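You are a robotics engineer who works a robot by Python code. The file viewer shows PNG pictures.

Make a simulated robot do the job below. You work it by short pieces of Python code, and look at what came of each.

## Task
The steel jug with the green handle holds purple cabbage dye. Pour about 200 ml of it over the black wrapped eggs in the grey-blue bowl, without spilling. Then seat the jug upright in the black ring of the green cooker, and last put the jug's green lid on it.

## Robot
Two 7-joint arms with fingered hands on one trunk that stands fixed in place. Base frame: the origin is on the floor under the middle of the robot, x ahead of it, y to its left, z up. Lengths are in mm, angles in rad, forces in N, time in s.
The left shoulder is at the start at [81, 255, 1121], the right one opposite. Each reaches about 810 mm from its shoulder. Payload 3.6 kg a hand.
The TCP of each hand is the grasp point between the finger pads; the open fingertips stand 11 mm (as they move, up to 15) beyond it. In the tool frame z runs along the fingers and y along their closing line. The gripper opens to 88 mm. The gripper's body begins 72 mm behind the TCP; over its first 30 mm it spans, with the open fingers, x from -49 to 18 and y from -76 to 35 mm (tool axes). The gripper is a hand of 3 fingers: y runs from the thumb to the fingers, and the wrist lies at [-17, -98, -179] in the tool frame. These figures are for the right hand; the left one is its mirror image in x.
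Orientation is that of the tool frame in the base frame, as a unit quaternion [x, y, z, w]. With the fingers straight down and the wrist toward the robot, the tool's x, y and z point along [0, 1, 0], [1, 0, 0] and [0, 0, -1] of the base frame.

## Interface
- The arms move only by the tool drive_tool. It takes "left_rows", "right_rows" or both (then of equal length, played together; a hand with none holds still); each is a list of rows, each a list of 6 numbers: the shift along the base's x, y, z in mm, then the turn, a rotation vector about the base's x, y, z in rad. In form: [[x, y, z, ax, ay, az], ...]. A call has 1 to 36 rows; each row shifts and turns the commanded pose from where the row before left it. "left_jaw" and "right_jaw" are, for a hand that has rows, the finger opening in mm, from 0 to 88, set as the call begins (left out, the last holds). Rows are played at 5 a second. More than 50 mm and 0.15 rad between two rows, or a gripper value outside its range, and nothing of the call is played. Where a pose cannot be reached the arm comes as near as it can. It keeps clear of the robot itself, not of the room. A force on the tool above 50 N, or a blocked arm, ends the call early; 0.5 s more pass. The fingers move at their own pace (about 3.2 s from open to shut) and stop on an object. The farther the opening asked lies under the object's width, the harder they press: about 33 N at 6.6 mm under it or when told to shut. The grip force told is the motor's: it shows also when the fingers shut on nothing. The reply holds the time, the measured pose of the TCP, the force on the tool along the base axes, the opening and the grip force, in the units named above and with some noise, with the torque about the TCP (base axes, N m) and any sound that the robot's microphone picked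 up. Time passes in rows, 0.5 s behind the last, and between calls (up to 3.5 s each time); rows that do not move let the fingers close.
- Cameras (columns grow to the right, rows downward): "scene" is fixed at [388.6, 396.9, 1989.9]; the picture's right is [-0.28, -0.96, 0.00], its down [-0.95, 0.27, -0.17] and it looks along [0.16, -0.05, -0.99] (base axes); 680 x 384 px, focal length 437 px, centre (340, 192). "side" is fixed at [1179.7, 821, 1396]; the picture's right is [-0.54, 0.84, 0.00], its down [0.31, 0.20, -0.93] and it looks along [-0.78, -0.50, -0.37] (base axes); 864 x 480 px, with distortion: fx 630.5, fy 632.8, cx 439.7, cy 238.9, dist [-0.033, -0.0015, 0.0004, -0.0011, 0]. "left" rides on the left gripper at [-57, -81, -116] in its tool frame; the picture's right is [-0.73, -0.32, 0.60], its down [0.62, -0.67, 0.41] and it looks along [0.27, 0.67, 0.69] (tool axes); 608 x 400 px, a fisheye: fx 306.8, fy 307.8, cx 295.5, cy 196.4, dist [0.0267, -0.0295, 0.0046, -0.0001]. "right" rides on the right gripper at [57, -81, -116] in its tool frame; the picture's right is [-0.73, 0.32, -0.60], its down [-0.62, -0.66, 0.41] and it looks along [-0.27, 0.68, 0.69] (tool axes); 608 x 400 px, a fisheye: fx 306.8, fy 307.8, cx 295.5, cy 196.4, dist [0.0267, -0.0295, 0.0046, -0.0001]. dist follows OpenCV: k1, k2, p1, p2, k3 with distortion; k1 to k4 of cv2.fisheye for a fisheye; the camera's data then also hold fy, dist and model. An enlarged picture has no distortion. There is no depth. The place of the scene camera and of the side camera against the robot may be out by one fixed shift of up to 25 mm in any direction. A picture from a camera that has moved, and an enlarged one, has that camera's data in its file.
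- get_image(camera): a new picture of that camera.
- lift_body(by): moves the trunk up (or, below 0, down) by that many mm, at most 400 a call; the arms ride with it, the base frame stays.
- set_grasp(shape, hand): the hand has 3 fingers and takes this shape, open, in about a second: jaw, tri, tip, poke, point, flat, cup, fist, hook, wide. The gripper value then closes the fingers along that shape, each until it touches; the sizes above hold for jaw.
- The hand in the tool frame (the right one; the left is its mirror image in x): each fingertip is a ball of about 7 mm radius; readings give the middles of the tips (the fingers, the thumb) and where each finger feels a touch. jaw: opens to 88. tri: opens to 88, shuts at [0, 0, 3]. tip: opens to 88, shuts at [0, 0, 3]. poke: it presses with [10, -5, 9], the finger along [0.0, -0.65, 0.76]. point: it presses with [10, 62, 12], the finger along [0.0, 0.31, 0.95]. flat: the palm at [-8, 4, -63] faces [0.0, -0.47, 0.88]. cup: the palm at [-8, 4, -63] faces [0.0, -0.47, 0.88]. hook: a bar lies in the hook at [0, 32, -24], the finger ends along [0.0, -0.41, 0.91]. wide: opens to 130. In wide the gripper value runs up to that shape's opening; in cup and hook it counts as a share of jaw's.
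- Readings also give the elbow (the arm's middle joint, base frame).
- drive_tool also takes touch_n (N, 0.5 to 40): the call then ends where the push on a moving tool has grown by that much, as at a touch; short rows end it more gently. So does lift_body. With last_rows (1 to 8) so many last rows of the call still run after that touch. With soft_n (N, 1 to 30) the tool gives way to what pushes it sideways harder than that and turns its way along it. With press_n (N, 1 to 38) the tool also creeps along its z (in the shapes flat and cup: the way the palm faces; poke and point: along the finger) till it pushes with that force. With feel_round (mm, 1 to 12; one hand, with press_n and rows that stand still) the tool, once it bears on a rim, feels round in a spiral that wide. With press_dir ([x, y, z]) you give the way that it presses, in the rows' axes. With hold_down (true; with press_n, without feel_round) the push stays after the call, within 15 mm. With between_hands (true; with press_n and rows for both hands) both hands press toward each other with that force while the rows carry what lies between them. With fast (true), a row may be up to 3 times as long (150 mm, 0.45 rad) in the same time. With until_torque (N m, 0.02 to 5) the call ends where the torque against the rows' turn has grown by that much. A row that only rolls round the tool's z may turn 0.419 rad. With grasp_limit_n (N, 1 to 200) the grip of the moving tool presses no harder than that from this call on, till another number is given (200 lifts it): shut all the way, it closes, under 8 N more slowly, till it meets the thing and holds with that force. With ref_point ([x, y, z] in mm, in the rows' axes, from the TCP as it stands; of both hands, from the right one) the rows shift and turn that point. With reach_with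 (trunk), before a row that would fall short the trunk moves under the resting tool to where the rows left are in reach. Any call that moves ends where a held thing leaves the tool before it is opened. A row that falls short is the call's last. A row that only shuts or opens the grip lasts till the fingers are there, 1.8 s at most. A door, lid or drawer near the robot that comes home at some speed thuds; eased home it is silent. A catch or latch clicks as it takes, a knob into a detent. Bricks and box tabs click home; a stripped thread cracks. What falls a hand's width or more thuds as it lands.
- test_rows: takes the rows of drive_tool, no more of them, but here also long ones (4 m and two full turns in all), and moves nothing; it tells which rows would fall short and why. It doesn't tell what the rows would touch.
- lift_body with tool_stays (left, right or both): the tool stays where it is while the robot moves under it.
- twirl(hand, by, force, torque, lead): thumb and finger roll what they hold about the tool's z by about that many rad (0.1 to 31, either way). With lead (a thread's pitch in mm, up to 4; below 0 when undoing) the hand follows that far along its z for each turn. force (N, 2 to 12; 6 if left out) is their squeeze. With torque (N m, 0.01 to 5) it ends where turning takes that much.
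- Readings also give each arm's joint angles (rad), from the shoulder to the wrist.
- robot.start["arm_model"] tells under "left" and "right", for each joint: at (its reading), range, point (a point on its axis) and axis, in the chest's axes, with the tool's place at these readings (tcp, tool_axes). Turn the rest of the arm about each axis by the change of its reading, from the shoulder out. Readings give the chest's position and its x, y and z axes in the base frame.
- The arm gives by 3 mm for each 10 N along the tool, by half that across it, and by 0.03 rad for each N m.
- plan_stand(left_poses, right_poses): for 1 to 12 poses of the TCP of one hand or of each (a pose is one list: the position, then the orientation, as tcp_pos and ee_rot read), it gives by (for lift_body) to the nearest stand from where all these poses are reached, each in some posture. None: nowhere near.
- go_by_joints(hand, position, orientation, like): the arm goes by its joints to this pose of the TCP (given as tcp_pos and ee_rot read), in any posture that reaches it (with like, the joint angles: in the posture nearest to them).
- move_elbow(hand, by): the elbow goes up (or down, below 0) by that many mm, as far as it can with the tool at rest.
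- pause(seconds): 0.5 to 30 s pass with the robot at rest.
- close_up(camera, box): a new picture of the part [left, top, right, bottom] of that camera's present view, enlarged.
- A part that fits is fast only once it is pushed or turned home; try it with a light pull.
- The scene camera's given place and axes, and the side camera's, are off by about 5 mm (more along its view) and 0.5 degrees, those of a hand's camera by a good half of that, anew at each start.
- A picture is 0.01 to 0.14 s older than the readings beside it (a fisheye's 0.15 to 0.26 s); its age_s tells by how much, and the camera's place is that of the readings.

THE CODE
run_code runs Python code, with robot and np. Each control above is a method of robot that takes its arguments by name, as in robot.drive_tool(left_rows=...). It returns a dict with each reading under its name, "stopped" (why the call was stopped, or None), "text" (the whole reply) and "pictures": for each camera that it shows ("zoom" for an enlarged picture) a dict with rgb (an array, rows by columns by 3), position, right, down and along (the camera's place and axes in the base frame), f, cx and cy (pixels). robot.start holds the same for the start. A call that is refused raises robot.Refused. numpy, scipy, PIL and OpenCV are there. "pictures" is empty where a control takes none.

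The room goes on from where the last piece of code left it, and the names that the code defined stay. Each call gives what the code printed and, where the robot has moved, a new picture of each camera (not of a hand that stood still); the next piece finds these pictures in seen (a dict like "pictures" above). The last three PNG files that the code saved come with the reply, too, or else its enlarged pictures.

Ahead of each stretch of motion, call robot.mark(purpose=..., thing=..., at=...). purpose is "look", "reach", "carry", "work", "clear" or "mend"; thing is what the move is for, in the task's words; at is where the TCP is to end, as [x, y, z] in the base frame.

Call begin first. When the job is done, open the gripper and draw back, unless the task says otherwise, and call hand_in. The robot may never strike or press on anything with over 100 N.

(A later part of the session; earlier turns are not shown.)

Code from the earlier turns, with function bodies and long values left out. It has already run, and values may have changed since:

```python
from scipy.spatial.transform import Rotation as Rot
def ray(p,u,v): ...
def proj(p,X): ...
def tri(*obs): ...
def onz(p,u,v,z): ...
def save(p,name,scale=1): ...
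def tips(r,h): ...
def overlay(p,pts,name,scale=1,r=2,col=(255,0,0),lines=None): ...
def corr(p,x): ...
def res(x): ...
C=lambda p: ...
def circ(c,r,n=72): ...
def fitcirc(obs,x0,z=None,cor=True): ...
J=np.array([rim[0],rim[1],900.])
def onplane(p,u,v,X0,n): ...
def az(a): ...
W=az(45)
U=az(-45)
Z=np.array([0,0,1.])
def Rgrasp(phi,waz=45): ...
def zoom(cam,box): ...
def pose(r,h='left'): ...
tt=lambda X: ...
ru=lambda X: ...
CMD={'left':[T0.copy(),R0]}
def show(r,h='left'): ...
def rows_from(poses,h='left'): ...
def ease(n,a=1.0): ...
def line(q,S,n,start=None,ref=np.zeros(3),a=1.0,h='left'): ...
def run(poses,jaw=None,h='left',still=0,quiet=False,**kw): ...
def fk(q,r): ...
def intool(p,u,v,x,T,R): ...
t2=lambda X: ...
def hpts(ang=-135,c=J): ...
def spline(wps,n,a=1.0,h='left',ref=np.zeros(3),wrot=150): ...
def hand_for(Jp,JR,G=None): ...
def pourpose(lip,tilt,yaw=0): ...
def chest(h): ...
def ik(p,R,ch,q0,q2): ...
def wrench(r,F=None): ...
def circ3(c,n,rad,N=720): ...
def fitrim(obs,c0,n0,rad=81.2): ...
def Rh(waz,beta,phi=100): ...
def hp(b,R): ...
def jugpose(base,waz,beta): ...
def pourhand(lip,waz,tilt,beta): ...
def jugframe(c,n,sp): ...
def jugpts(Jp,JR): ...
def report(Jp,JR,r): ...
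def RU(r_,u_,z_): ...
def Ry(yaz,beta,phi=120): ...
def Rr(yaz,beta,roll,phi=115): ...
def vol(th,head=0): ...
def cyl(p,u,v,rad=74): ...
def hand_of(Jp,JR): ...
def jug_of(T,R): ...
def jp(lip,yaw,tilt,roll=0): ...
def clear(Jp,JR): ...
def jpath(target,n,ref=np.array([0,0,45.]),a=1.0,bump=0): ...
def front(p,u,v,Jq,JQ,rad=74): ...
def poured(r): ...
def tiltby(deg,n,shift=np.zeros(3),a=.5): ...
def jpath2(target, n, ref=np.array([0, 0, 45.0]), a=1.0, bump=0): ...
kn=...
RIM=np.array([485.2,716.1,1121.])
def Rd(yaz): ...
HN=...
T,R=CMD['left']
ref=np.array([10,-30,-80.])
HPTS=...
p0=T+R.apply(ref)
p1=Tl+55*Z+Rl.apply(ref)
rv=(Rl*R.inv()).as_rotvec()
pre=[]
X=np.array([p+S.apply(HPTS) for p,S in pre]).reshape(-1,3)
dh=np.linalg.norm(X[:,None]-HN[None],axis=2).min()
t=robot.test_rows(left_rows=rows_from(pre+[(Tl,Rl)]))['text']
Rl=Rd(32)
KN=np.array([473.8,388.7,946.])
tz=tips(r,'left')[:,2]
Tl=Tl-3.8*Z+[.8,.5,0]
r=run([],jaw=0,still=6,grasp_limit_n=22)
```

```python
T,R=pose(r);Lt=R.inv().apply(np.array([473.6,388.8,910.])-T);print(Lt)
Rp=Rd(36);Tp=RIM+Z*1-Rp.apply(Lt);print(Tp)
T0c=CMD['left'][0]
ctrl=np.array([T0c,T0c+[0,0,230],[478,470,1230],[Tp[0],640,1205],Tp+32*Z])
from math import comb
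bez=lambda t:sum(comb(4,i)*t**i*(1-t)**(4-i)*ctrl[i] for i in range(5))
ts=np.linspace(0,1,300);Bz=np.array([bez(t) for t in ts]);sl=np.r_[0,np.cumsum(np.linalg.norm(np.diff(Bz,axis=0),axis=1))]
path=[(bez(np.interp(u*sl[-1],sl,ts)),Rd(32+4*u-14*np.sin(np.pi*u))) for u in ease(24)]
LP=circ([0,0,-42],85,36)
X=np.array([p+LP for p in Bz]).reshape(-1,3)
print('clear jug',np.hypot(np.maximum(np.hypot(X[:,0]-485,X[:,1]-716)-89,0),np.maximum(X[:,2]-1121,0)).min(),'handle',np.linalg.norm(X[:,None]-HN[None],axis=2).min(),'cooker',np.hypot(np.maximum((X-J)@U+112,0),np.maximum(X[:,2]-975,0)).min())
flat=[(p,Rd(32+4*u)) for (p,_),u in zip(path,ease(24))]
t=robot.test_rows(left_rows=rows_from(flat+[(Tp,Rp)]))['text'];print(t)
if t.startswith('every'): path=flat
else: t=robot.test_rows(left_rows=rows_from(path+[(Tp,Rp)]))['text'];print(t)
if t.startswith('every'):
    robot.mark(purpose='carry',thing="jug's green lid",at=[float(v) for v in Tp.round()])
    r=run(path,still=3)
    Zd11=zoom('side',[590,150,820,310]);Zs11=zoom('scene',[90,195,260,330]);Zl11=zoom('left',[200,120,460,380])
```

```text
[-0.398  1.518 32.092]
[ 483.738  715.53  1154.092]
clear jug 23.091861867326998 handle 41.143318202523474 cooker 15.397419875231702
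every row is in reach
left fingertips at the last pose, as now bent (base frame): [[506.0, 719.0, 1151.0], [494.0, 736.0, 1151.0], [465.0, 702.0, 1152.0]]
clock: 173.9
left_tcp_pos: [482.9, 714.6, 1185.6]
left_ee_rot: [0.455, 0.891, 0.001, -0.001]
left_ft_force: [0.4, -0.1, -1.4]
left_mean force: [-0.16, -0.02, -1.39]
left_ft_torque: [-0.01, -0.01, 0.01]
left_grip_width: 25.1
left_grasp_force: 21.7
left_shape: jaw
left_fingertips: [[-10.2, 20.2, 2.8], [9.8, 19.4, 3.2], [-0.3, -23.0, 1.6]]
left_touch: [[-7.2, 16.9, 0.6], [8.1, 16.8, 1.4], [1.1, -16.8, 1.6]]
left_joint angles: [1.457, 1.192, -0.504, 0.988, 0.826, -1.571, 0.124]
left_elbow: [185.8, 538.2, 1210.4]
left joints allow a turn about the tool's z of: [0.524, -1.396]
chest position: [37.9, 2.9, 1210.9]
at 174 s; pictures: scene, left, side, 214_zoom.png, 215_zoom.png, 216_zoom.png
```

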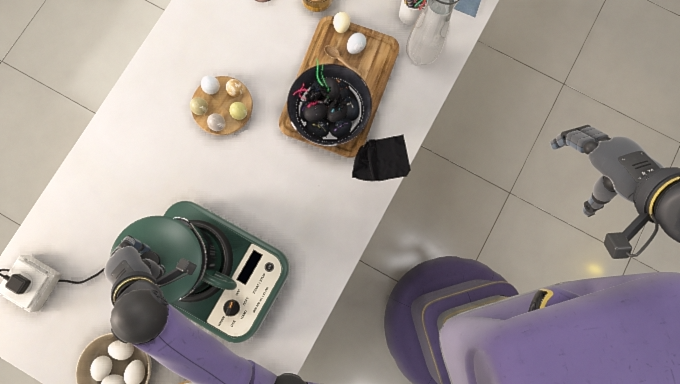

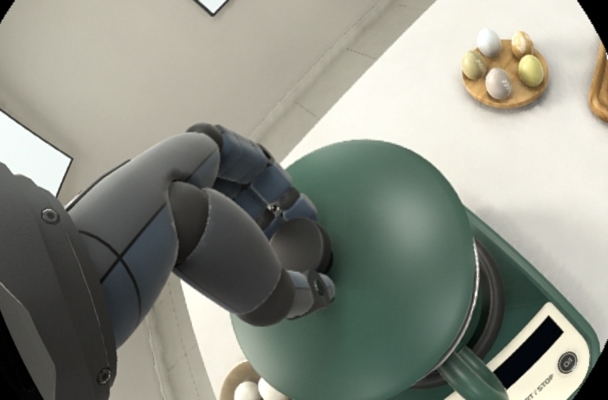

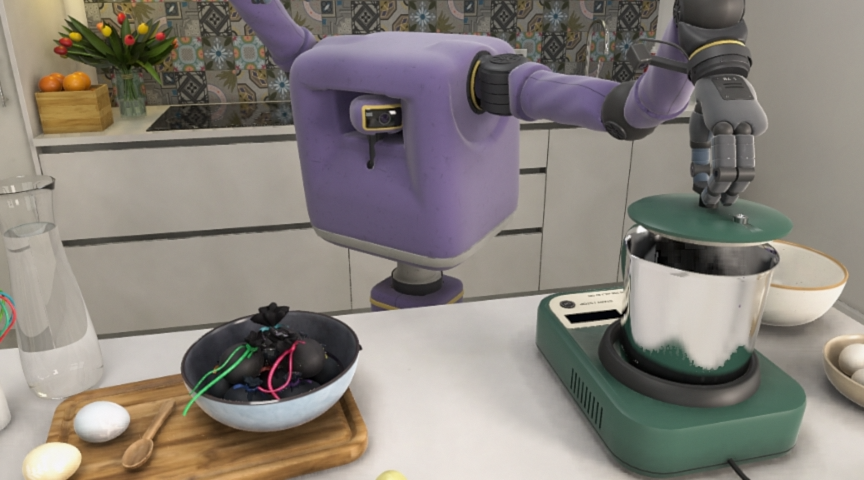

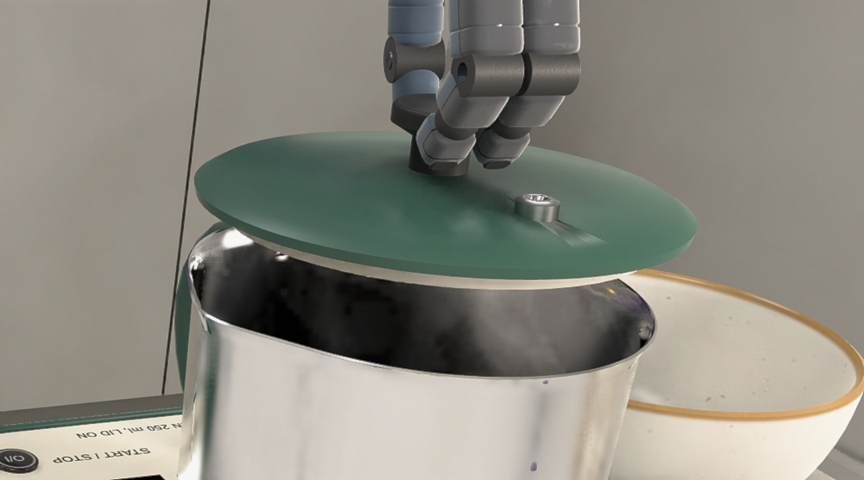

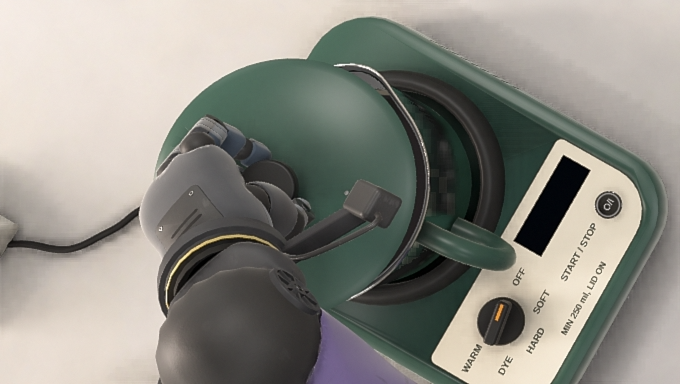

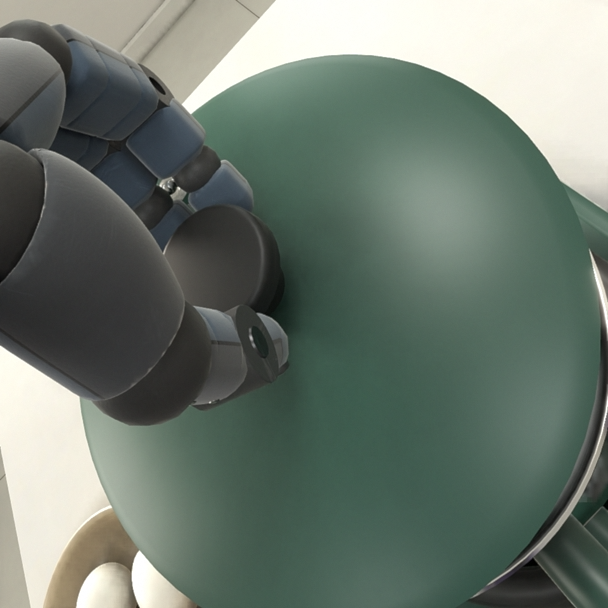

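```python
cL,nL,e=fitrim([(Zd11,[(194,185),(225,152),(300,133),(380,132),(560,154),(640,181),(697,227),(660,264),(560,278),(450,275),(340,260),(250,232)]),(Zs11,[(157,160),(180,113),(225,73),(290,58),(350,73),(395,112),(417,185),(400,250),(360,292)]),(Zl11,[(200,105),(270,66),(350,55),(440,75),(520,134),(580,220),(602,330),(590,430),(545,520),(490,580),(85,440),(115,520),(165,580)])],RIM+33*Z,Z,rad=84.2)
print(cL,np.degrees(nL[:2]),e)
cL2,nL2,e=fitrim([(Zd11,[(194,185),(225,152),(300,133),(380,132),(560,154),(640,181),(697,227),(660,264),(560,278),(450,275),(340,260),(250,232)]),(Zs11,[(157,160),(180,113),(225,73),(290,58),(350,73),(395,112),(417,185),(400,250),(360,292)])],RIM+33*Z,Z,rad=84.2)
print(cL2,np.degrees(nL2[:2]),e)
overlay(C(Zd11),np.vstack([circ3(cL,nL,84.2,90),circ(RIM,81.5),circ3(cL-10*nL,nL,72,90)]),'a.png',r=1,scale=1.3)
```

```text
[ 486.421  718.662 1157.285] [-0.758 -1.672] [-1.6 -0.1  3.6  2.1  2.6  1.2  3.1  3.   0.6  0.1  1.4  0.5  0.2  0.2  0.7 -1.8 -2.1  0.2  3.5  6.3  4.4  3.9  4.7  0.7 -2.4 -5.3  0.4  1.6  3.4  0.4 -1.8
 -1.8 -1.5 -4.5]
[ 484.827  718.881 1157.07 ] [-0.296 -1.617] [ 0.2 -0.5  2.1  0.2  0.4 -0.7  2.   2.4 -0.4 -1.   0.6  0.4  1.5  2.2  3.2  0.8 -0.2  1.2  3.2  4.9  2.4]
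at 174 s; pictures: a.png
```

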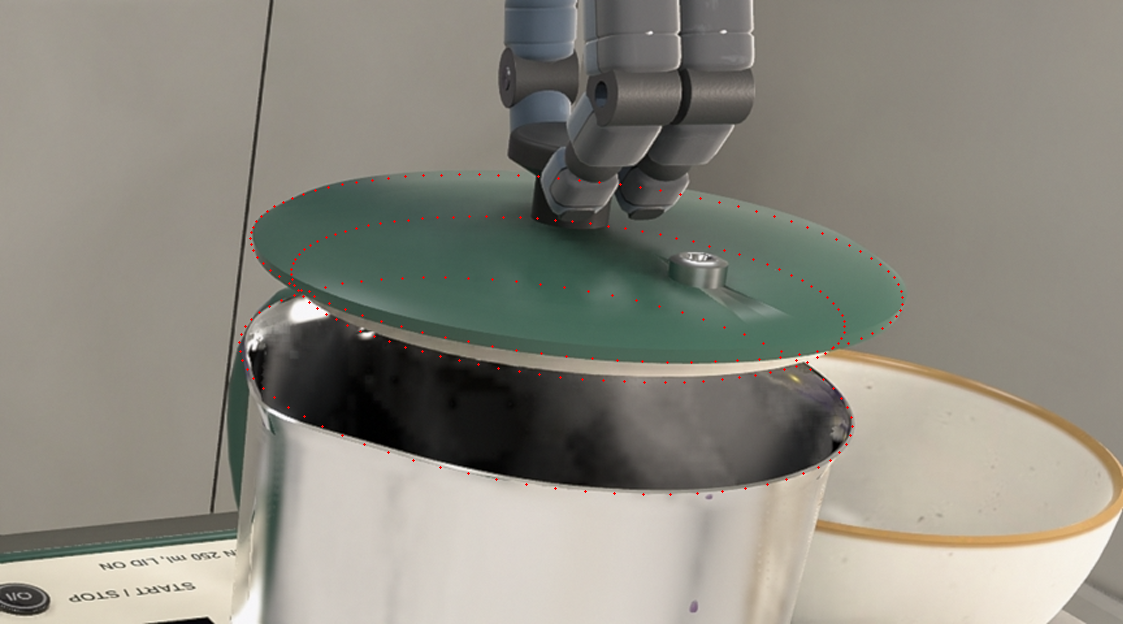

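```python
T,R=CMD['left'];cl=np.array([485.2,718.6,1157.])
Qf=Rot.from_rotvec(np.cross((nL+nL2)/2,Z)*0.9);Rn=Qf*R
Tn=cl+Qf.apply(T-cl)+[0,-2.3,0]
path=spline([(Tn-18*Z,Rn),(Tn-41*Z,Rn)],16,a=.6)
robot.mark(purpose='carry',thing="jug's green lid onto the jug",at=[float(v) for v in (Tn-35*Z).round()])
r=run(path,touch_n=6,still=2)
Zd11=zoom('side',[590,170,820,330]);Zs11=zoom('scene',[90,195,260,330]);Zl11=zoom('left',[220,120,520,400])
```

```text
STOPPED stopped in row 15 (left hand): the force on the tool changed by as much as was asked; the commanded pose now lies on the row's line, as far along as the tool got
clock: 177.4
left_tcp_pos: [484.7, 713.7, 1151.7]
left_ee_rot: [0.456, 0.89, -0.01, 0.0]
left_ft_force: [1.4, 1.5, -1.2]
left_ft_torque: [-0.02, 0.06, 0.02]
left_grip_width: 25.1
left_grasp_force: 22.0
left_shape: jaw
left_fingertips: [[-10.2, 20.2, 2.8], [9.8, 19.4, 3.2], [0.3, -20.7, 1.8]]
left_touch: [[-7.6, 17.2, -1.2], [7.4, 16.1, -0.9], [0.2, -16.1, -0.3]]
left_joint angles: [1.314, 1.229, -0.473, 1.035, 0.897, -1.517, 0.173]
left_elbow: [176.4, 544.3, 1195.2]
left joints allow a turn about the tool's z of: [0.698, -1.396]
chest position: [38.1, 3.2, 1210.8]
heard: snap
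stopped in row 15 (left hand): the force on the tool changed by as much as was asked; the commanded pose now lies on the row's line, as far along as the tool got
at 177 s; pictures: scene, left, side, 219_zoom.png, 220_zoom.png, 221_zoom.png
```

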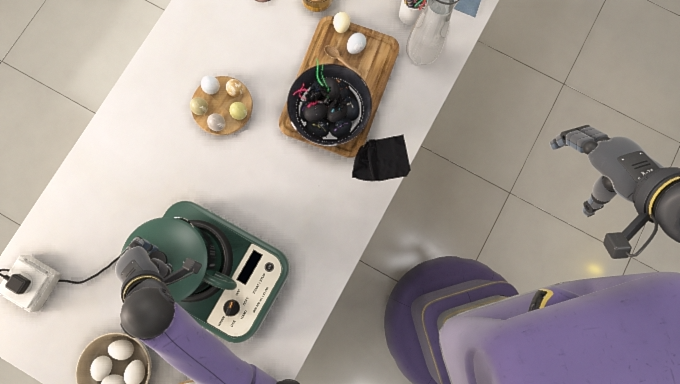

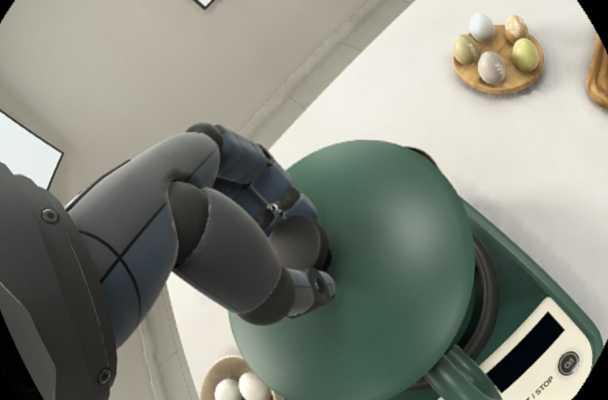

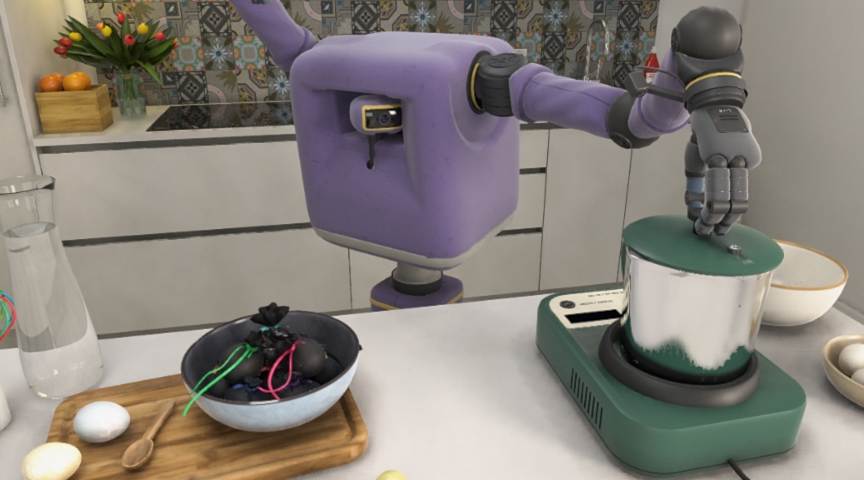

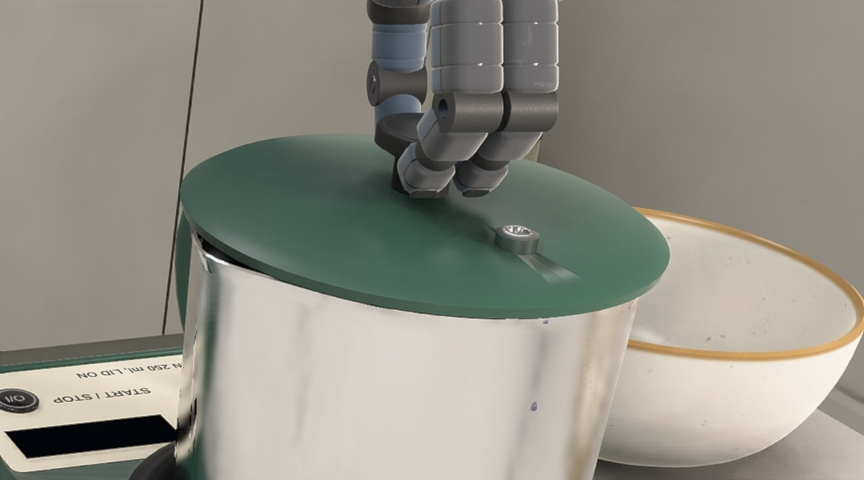

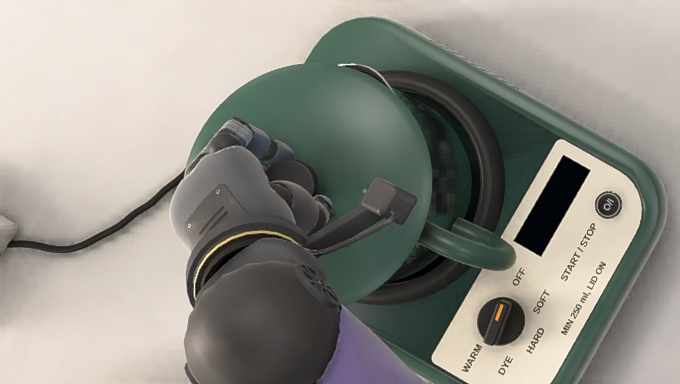

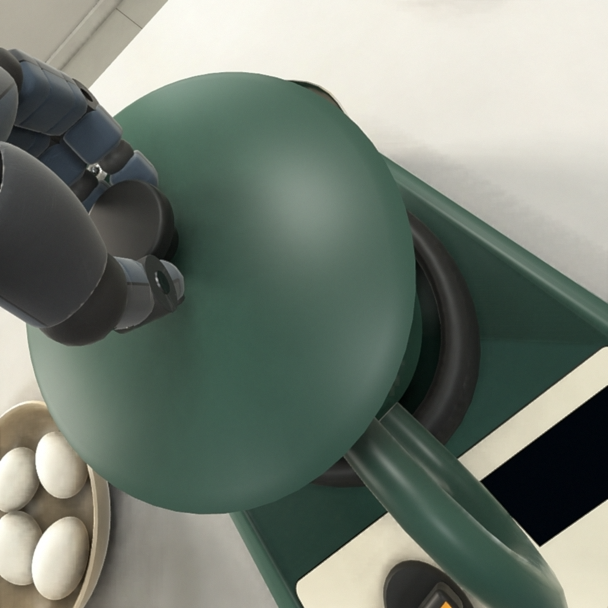

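```python
T,R=CMD['left']
robot.mark(purpose='work',thing="jug's green lid",at=[float(v) for v in (T+1.3*Z).round()])
r=run(line(T+1.3*Z,R,2),still=5)
Zd11=zoom('side',[590,190,820,420])
```

```text
clock: 178.8
left_tcp_pos: [483.8, 714.8, 1155.5]
left_ee_rot: [0.455, 0.891, -0.012, 0.002]
left_ft_force: [-0.3, 0.3, -2.3]
left_mean force: [0.1, -0.09, -3.14]
left_ft_torque: [-0.01, 0.03, 0.02]
left_grip_width: 24.8
left_grasp_force: 21.6
left_shape: jaw
left_fingertips: [[-10.2, 20.2, 2.8], [9.8, 19.4, 3.2], [0.3, -20.7, 1.8]]
left_touch: [[-8.3, 17.3, -1.3], [8.0, 16.4, -0.6], [0.3, -16.9, 0.9]]
left_joint angles: [1.321, 1.227, -0.469, 1.028, 0.899, -1.517, 0.168]
left_elbow: [176.4, 544.3, 1195.2]
left joints allow a turn about the tool's z of: [0.698, -1.396]
chest position: [37.8, 3.0, 1210.9]
heard: pop
at 179 s; pictures: scene, side, 224_zoom.png
```

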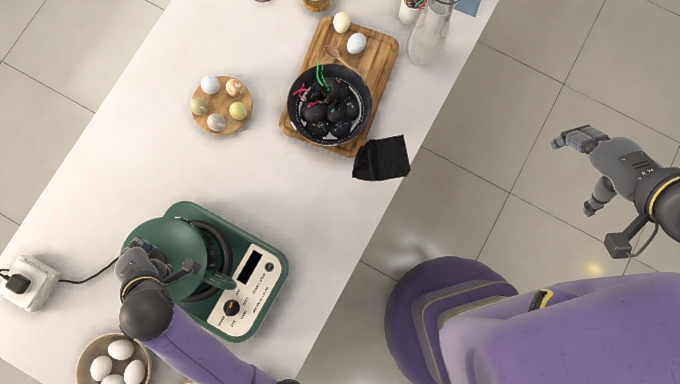

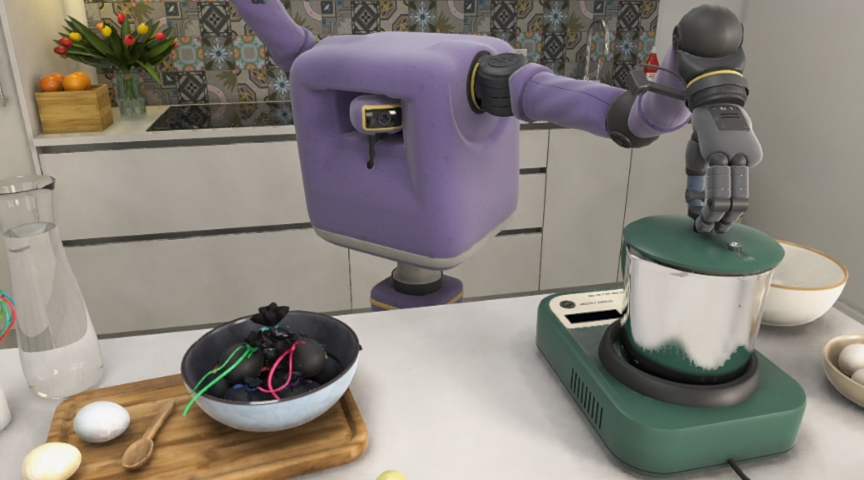

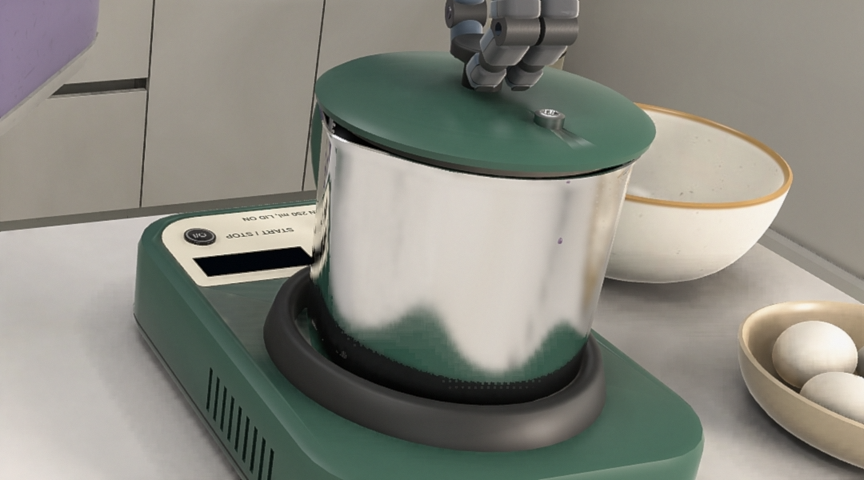

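```python
CMD['left']=list(pose(r));T,R=CMD['left']
home=np.array([484.5,714.4,1151.7])
robot.mark(purpose='mend',thing="jug's green lid",at=[float(v) for v in home.round()])
r=run(line(np.array([home[0],home[1],1169.]),R,5),quiet=True);print(r['left_tcp_pos'],r['left_ft_force'],r.get('heard'))
r=run(line(home-6*Z,R,16,a=.5),touch_n=13,still=3)
Zd11=zoom('side',[590,190,820,420])
```

```text
[484.9, 714.0, 1167.9] [-0.9, 0.2, -1.0] None
clock: 184.1
left_tcp_pos: [483.8, 714.5, 1146.6]
left_ee_rot: [0.455, 0.89, -0.011, 0.004]
left_ft_force: [0.6, -1.5, 5.2]
left_mean force: [-0.74, -1.42, 4.4]
left_ft_torque: [0.06, 0.08, -0.01]
left_grip_width: 21.5
left_grasp_force: 21.9
left_shape: jaw
left_fingertips: [[-9.5, 15.9, 2.9], [10.9, 15.4, 2.5], [0.0, -19.5, 2.2]]
left_touch: [[-8.3, 16.8, -7.3], [9.6, 17.2, -2.5], [1.0, -17.0, -4.8]]
left_joint angles: [1.283, 1.234, -0.459, 1.038, 0.911, -1.496, 0.176]
left_elbow: [175.2, 545.8, 1190.8]
left joints allow a turn about the tool's z of: [0.698, -1.396]
chest position: [37.8, 2.6, 1212.0]
heard: snap
at 184 s; pictures: scene, left, side, 228_zoom.png
```

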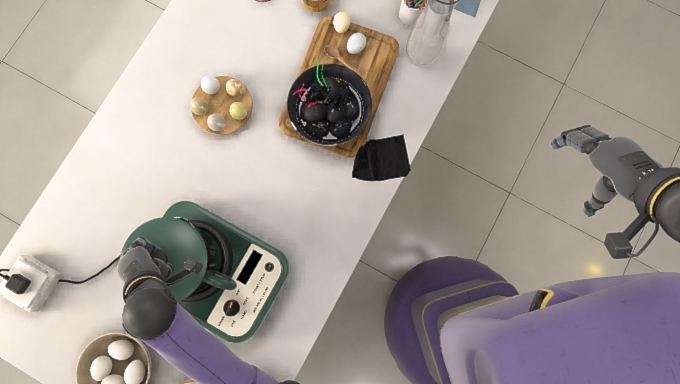

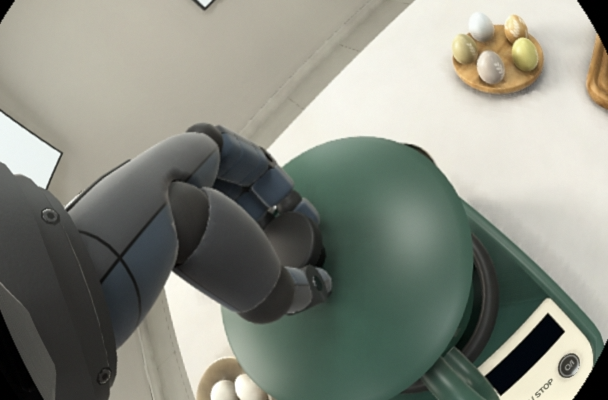

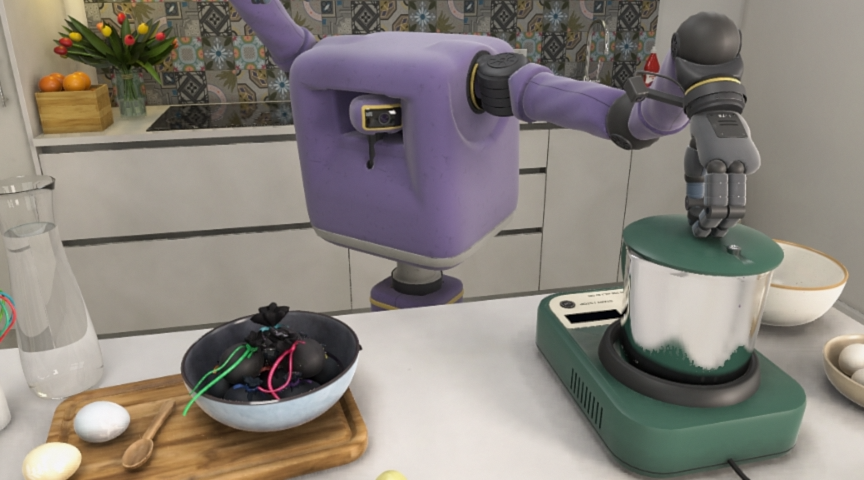

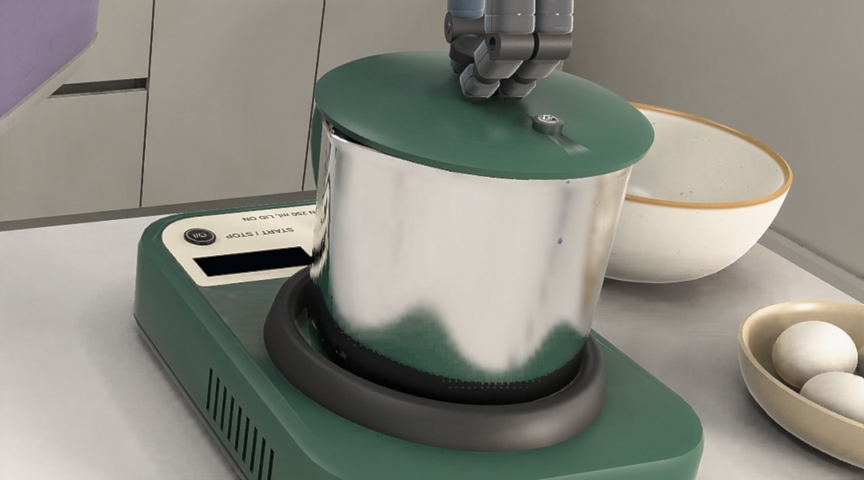

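```python
Zs11=zoom('scene',[90,195,260,330])
robot.mark(purpose='work',thing="jug's green lid",at=[float(v) for v in (CMD['left'][0]+2*Z).round()])
fz=4.4
for i in range(4):
    T,R=CMD['left'];dz=float(np.clip((fz+2.8)*0.24,0.4,1.7))
    r=run(line(T+dz*Z,R,2),still=4,quiet=True);fz=r['left_mean force'][2]
    print(dz,r['left_tcp_pos'],r['left_mean force'],[l for l in r['text'].split('\n') if 'heard' in l])
    if fz<-2.2 or 'pop' in r['text']: break
Zd11=zoom('side',[590,190,820,420])
```

```text
1.7 [483.6, 714.3, 1146.7] [0.1, -0.12, 2.47] []
1.2648 [483.7, 714.4, 1146.8] [-1.05, -2.17, -0.18] []
0.6287999999999999 [483.6, 714.3, 1146.9] [-0.46, -1.02, -2.53] []
at 188 s; pictures: scene, side, 230_zoom.png, 234_zoom.png
```

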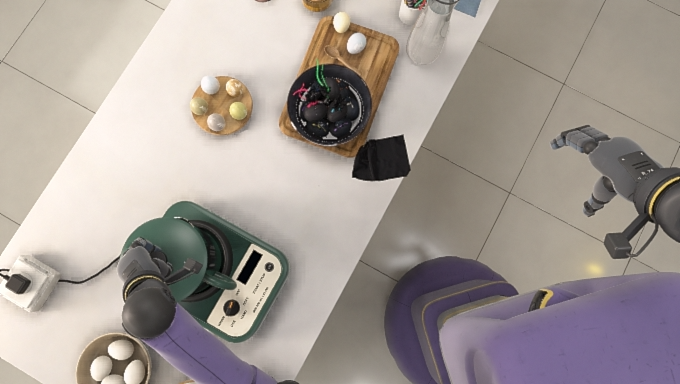

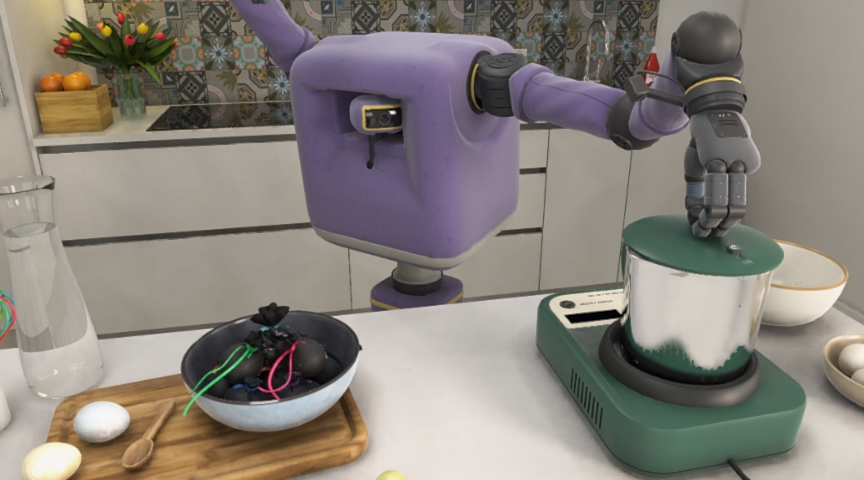

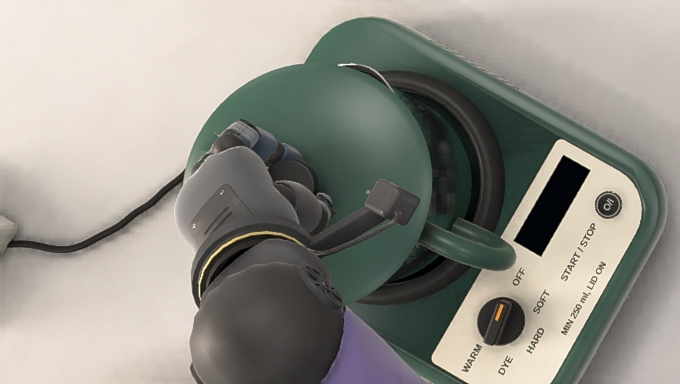

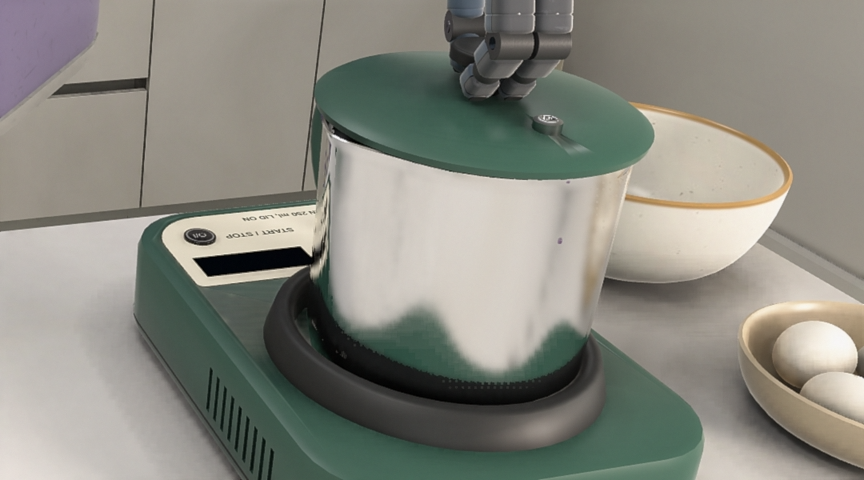

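```python
T,R=CMD['left'];Tend=np.array([420,590,1240.])
robot.mark(purpose='clear',thing="jug's green lid",at=[float(v) for v in Tend])
r=run([],jaw=52,still=6,quiet=True,grasp_limit_n=200);print(r['left_grip_width'],r.get('left_touch'),r['left_ft_force'],[l for l in r['text'].split('\n') if 'heard' in l])
if r['left_grip_width']>44:
    path=spline([(T+35*Z,R),(Tend,Rd(25))],14)
    t=robot.test_rows(left_rows=rows_from(path))['text'];print(t)
    if t.startswith('every'): r=run(path,jaw=88)
Zd12=zoom('side',[560,190,830,440]);Zs12=zoom('scene',[100,190,300,350]);Zs13=zoom('scene',[240,30,420,200])
```

```text
52.2 None [0.2, 0.3, 0.0] []
every row is in reach
left fingertips at the last pose, as now bent (base frame): [[454.0, 594.0, 1236.0], [446.0, 612.0, 1236.0], [388.0, 574.0, 1237.0]]
clock: 193.5
left_tcp_pos: [417.8, 590.3, 1236.8]
left_ee_rot: [0.538, 0.843, 0.001, 0.0]
left_ft_force: [-0.2, 0.5, 0.4]
left_ft_torque: [0.06, 0.0, -0.02]
left_grip_width: 88.2
left_grasp_force: 0.1
left_shape: jaw
left_fingertips: [[-9.6, 51.2, 3.0], [9.7, 51.8, 2.8], [0.1, -51.4, 1.1]]
left_joint angles: [1.255, 1.424, -0.367, 1.62, 1.19, -1.794, 0.401]
left_elbow: [115.6, 563.4, 1211.3]
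left joints allow a turn about the tool's z of: [1.222, -0.524]
chest position: [37.4, 2.5, 1212.5]
at 193 s; pictures: scene, left, side, 239_zoom.png, 240_zoom.png, 241_zoom.png
```

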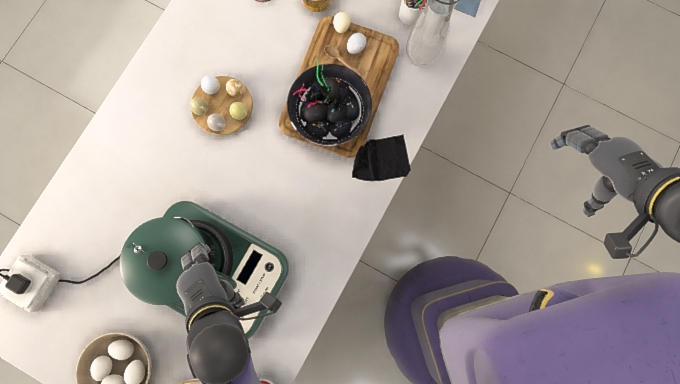

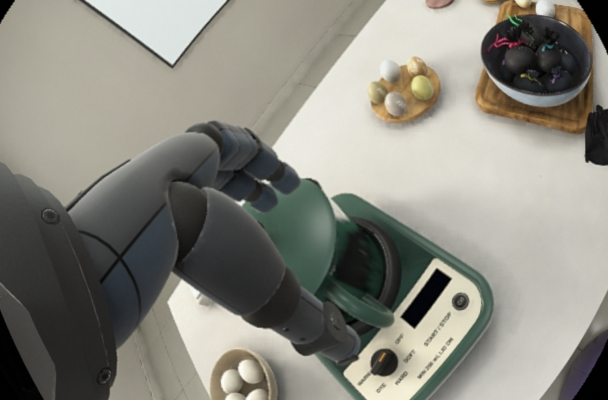

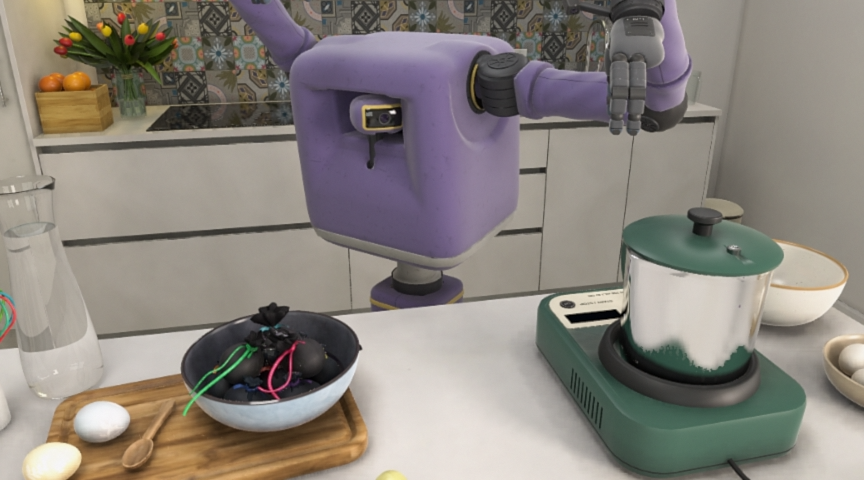

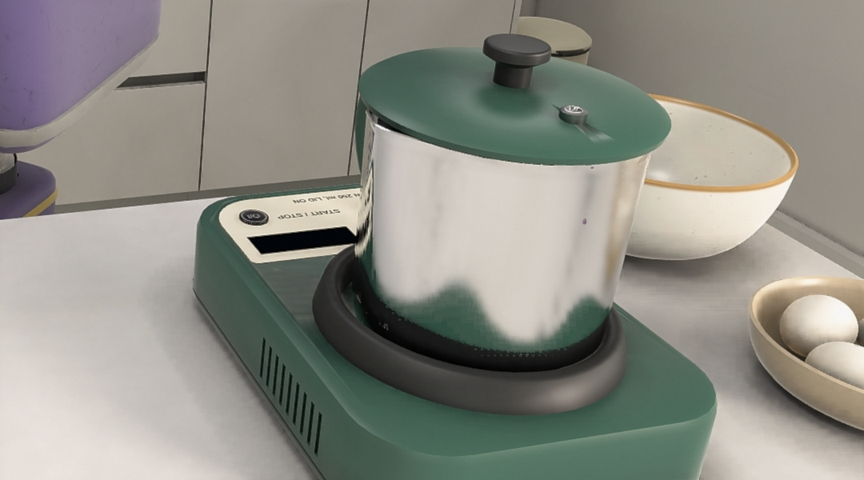

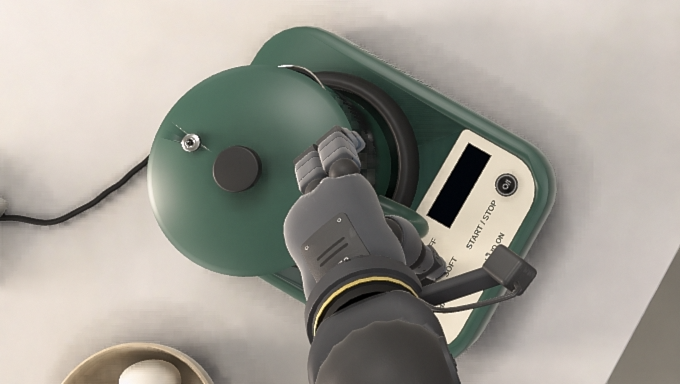

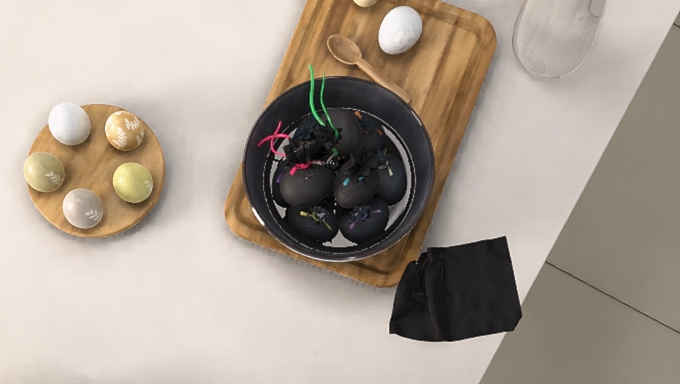

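```python
cL,nL,e=fitrim([(Zd12,[(358,88),(385,60),(450,47),(580,63),(640,88),(672,125),(645,155),(570,166),(490,158),(410,130)]),(Zs12,[(147,170),(160,120),(195,81),(250,65),(160,220),(195,260),(250,276)])],RIM,Z,rad=84.2)
print('lid',cL,np.degrees(nL[:2]),e,'rim',RIM)
a=zoom('side',[150,290,470,480]);b=zoom('left',[430,0,608,170]);c_=zoom('right',[50,40,250,200])
```

```text
lid [ 486.906  717.346 1126.426] [1.757 0.901] [ 1.3 -1.9 -0.1  1.3  1.3  0.8  0.6  0.7  0.7 -2.5 -0.7  1.3  1.8 -2.  -3.8 -1.9  2.1] rim [ 485.2  716.1 1121. ]
at 193 s; pictures: 243_zoom.png, 244_zoom.png, 245_zoom.png
```

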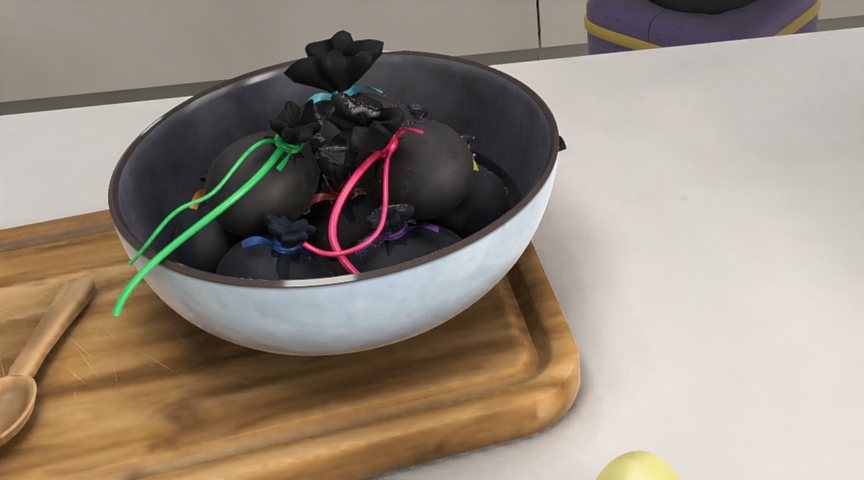

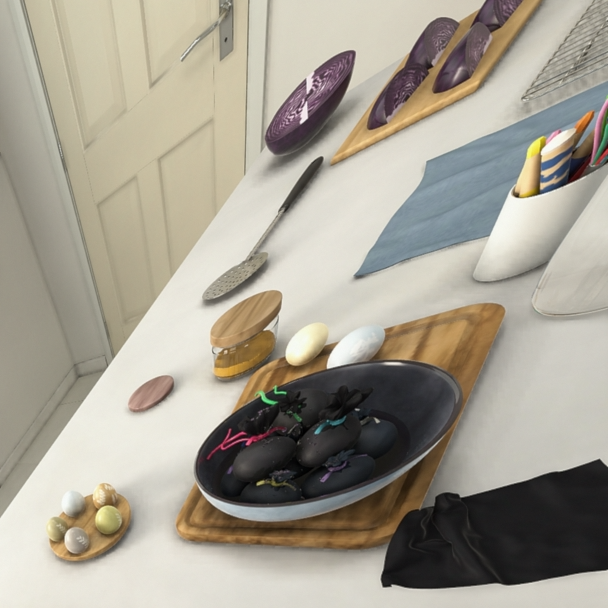

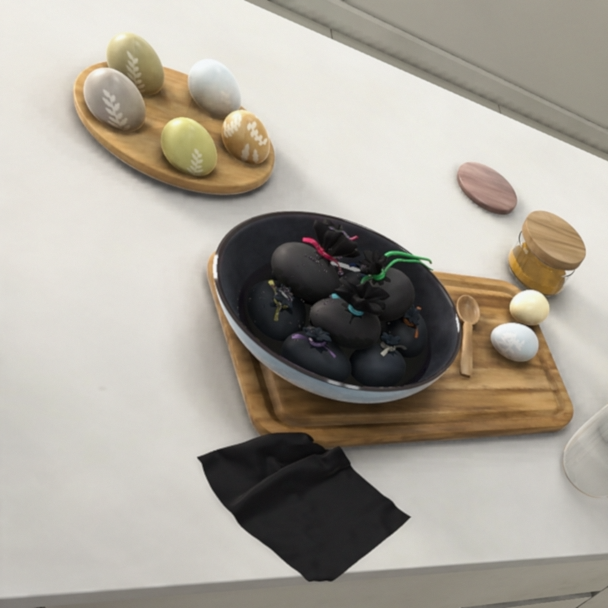

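```python
Za1=zoom('side',[610,200,795,290]);Za2=zoom('scene',[112,210,215,310]);Za3=zoom('left',[235,165,385,325])
def lidpts(c): return np.vstack([circ([c[0],c[1],c[2]],84,90),circ([c[0],c[1],c[2]+2.7],84,90),circ([c[0],c[1],c[2]+33.5],18,24)])
pts=lidpts([485.3,716.2,1123.])
overlay(C(Za1),pts,'a.png',r=1,scale=1.5);overlay(C(Za2),pts,'b.png',r=1,scale=1.5);overlay(C(Za3),pts,'c.png',r=1,scale=1.4)
```

```text
at 193 s; pictures: a.png, b.png, c.png
```

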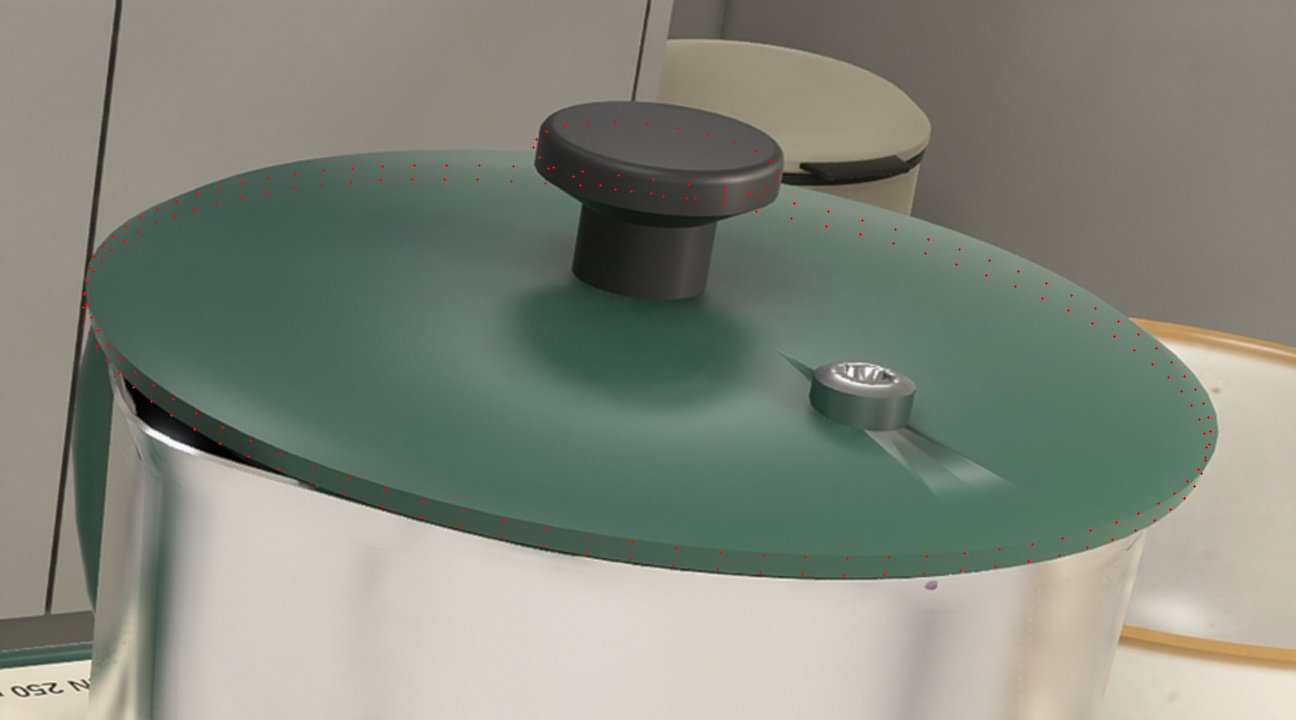

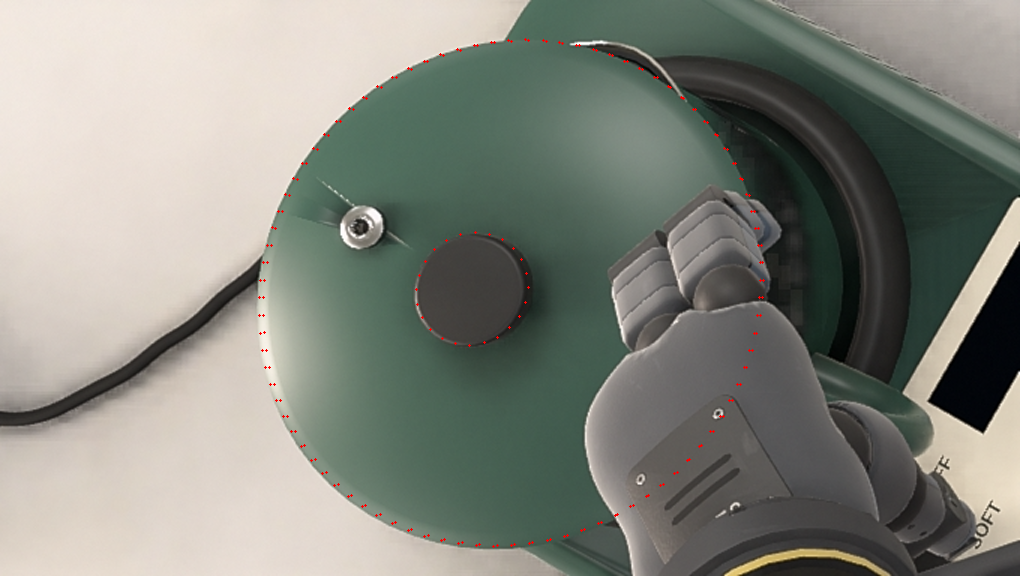

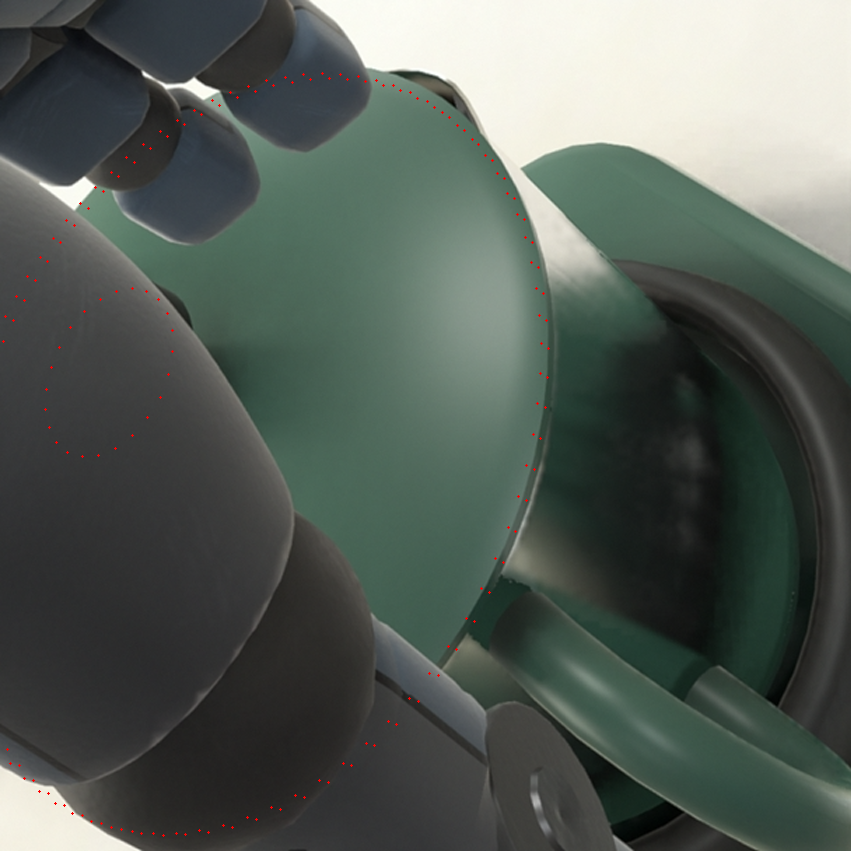

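```python
Zt=zoom('side',[385,290,525,370]);Zts=zoom('scene',[285,185,375,270])
def fitfree(obs,c0,rad):
    c,n,e=fitrim(obs,c0,Z,rad=rad);return c.round(1),np.degrees(n[:2]).round(2),float(np.sqrt((e**2).mean()).round(2))
k=1/1.5
sc=lambda L:[((u+.5)*k-.5,(v+.5)*k-.5) for u,v in L]
for rad in(83.5,84,84.5,85):
    print(rad,'table',fitfree([(Zt,[(76,240),(752,243),(415,414)]),(Zts,[(185.5,194),(341,39),(496,194),(365,347.5),(231,84),(451,84)])],np.array([474,389,913.]),rad),
    'jug',fitfree([(Za1,sc([(86,280),(1218,420),(850,556),(590,534),(385,487),(200,412),(1050,541)])),(Za2,sc([(258,300),(520,40),(490,548.5),(335,115),(330,478),(700,120)]))],np.array([485,716,1126.]),rad))
print('vent table',tri((C(Zt),464,284),(C(Zts),259,146))[0],'knob',tri((C(Zt),415,111),(C(Zts),340,188))[0])
print('vent jug',tri((C(Za1),*sc([(864,374)])[0]),(C(Za2),*sc([(360,227)])[0]))[0],'knob',tri((C(Za1),*sc([(660,139)])[0]),(C(Za2),*sc([(470,290)])[0]))[0])
save(seen['side'],'a.png')
```

```text
83.5 table (array([474.4, 389. , 914.1]), array([1.8 , 0.96]), 1.67) jug (array([ 486.1,  717. , 1126.9]), array([ 0.61, -0.02]), 2.05)
84 table (array([474.1, 388.8, 913.6]), array([1.46, 0.68]), 0.52) jug (array([ 485.7,  716.9, 1126.3]), array([ 0.07, -0.03]), 1.43)
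84.5 table (array([474. , 388.5, 909.6]), array([-0.14, -2.03]), 0.32) jug (array([ 485.2,  716.9, 1125.4]), array([-0.64, -0.09]), 1.29)
85 table (array([474. , 388.3, 906.8]), array([-1.85, -3.07]), 0.72) jug (array([ 484.8,  716.9, 1124.3]), array([-1.48, -0.24]), 1.62)
vent table [508.973 424.079 924.558] knob [473.546 388.543 944.776]
vent jug [ 517.169  754.581 1139.18 ] knob [ 484.473  716.07  1159.551]
at 193 s; pictures: a.png
```

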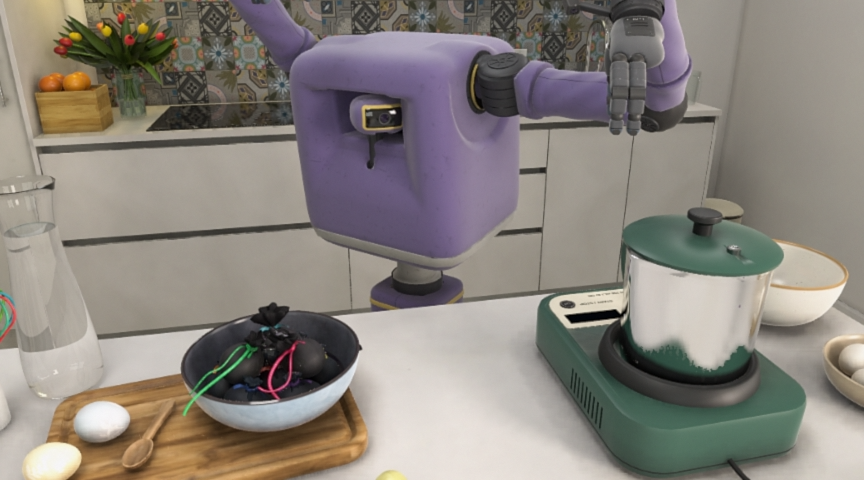

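Request:
hand_in()

```text
Handed in.
```

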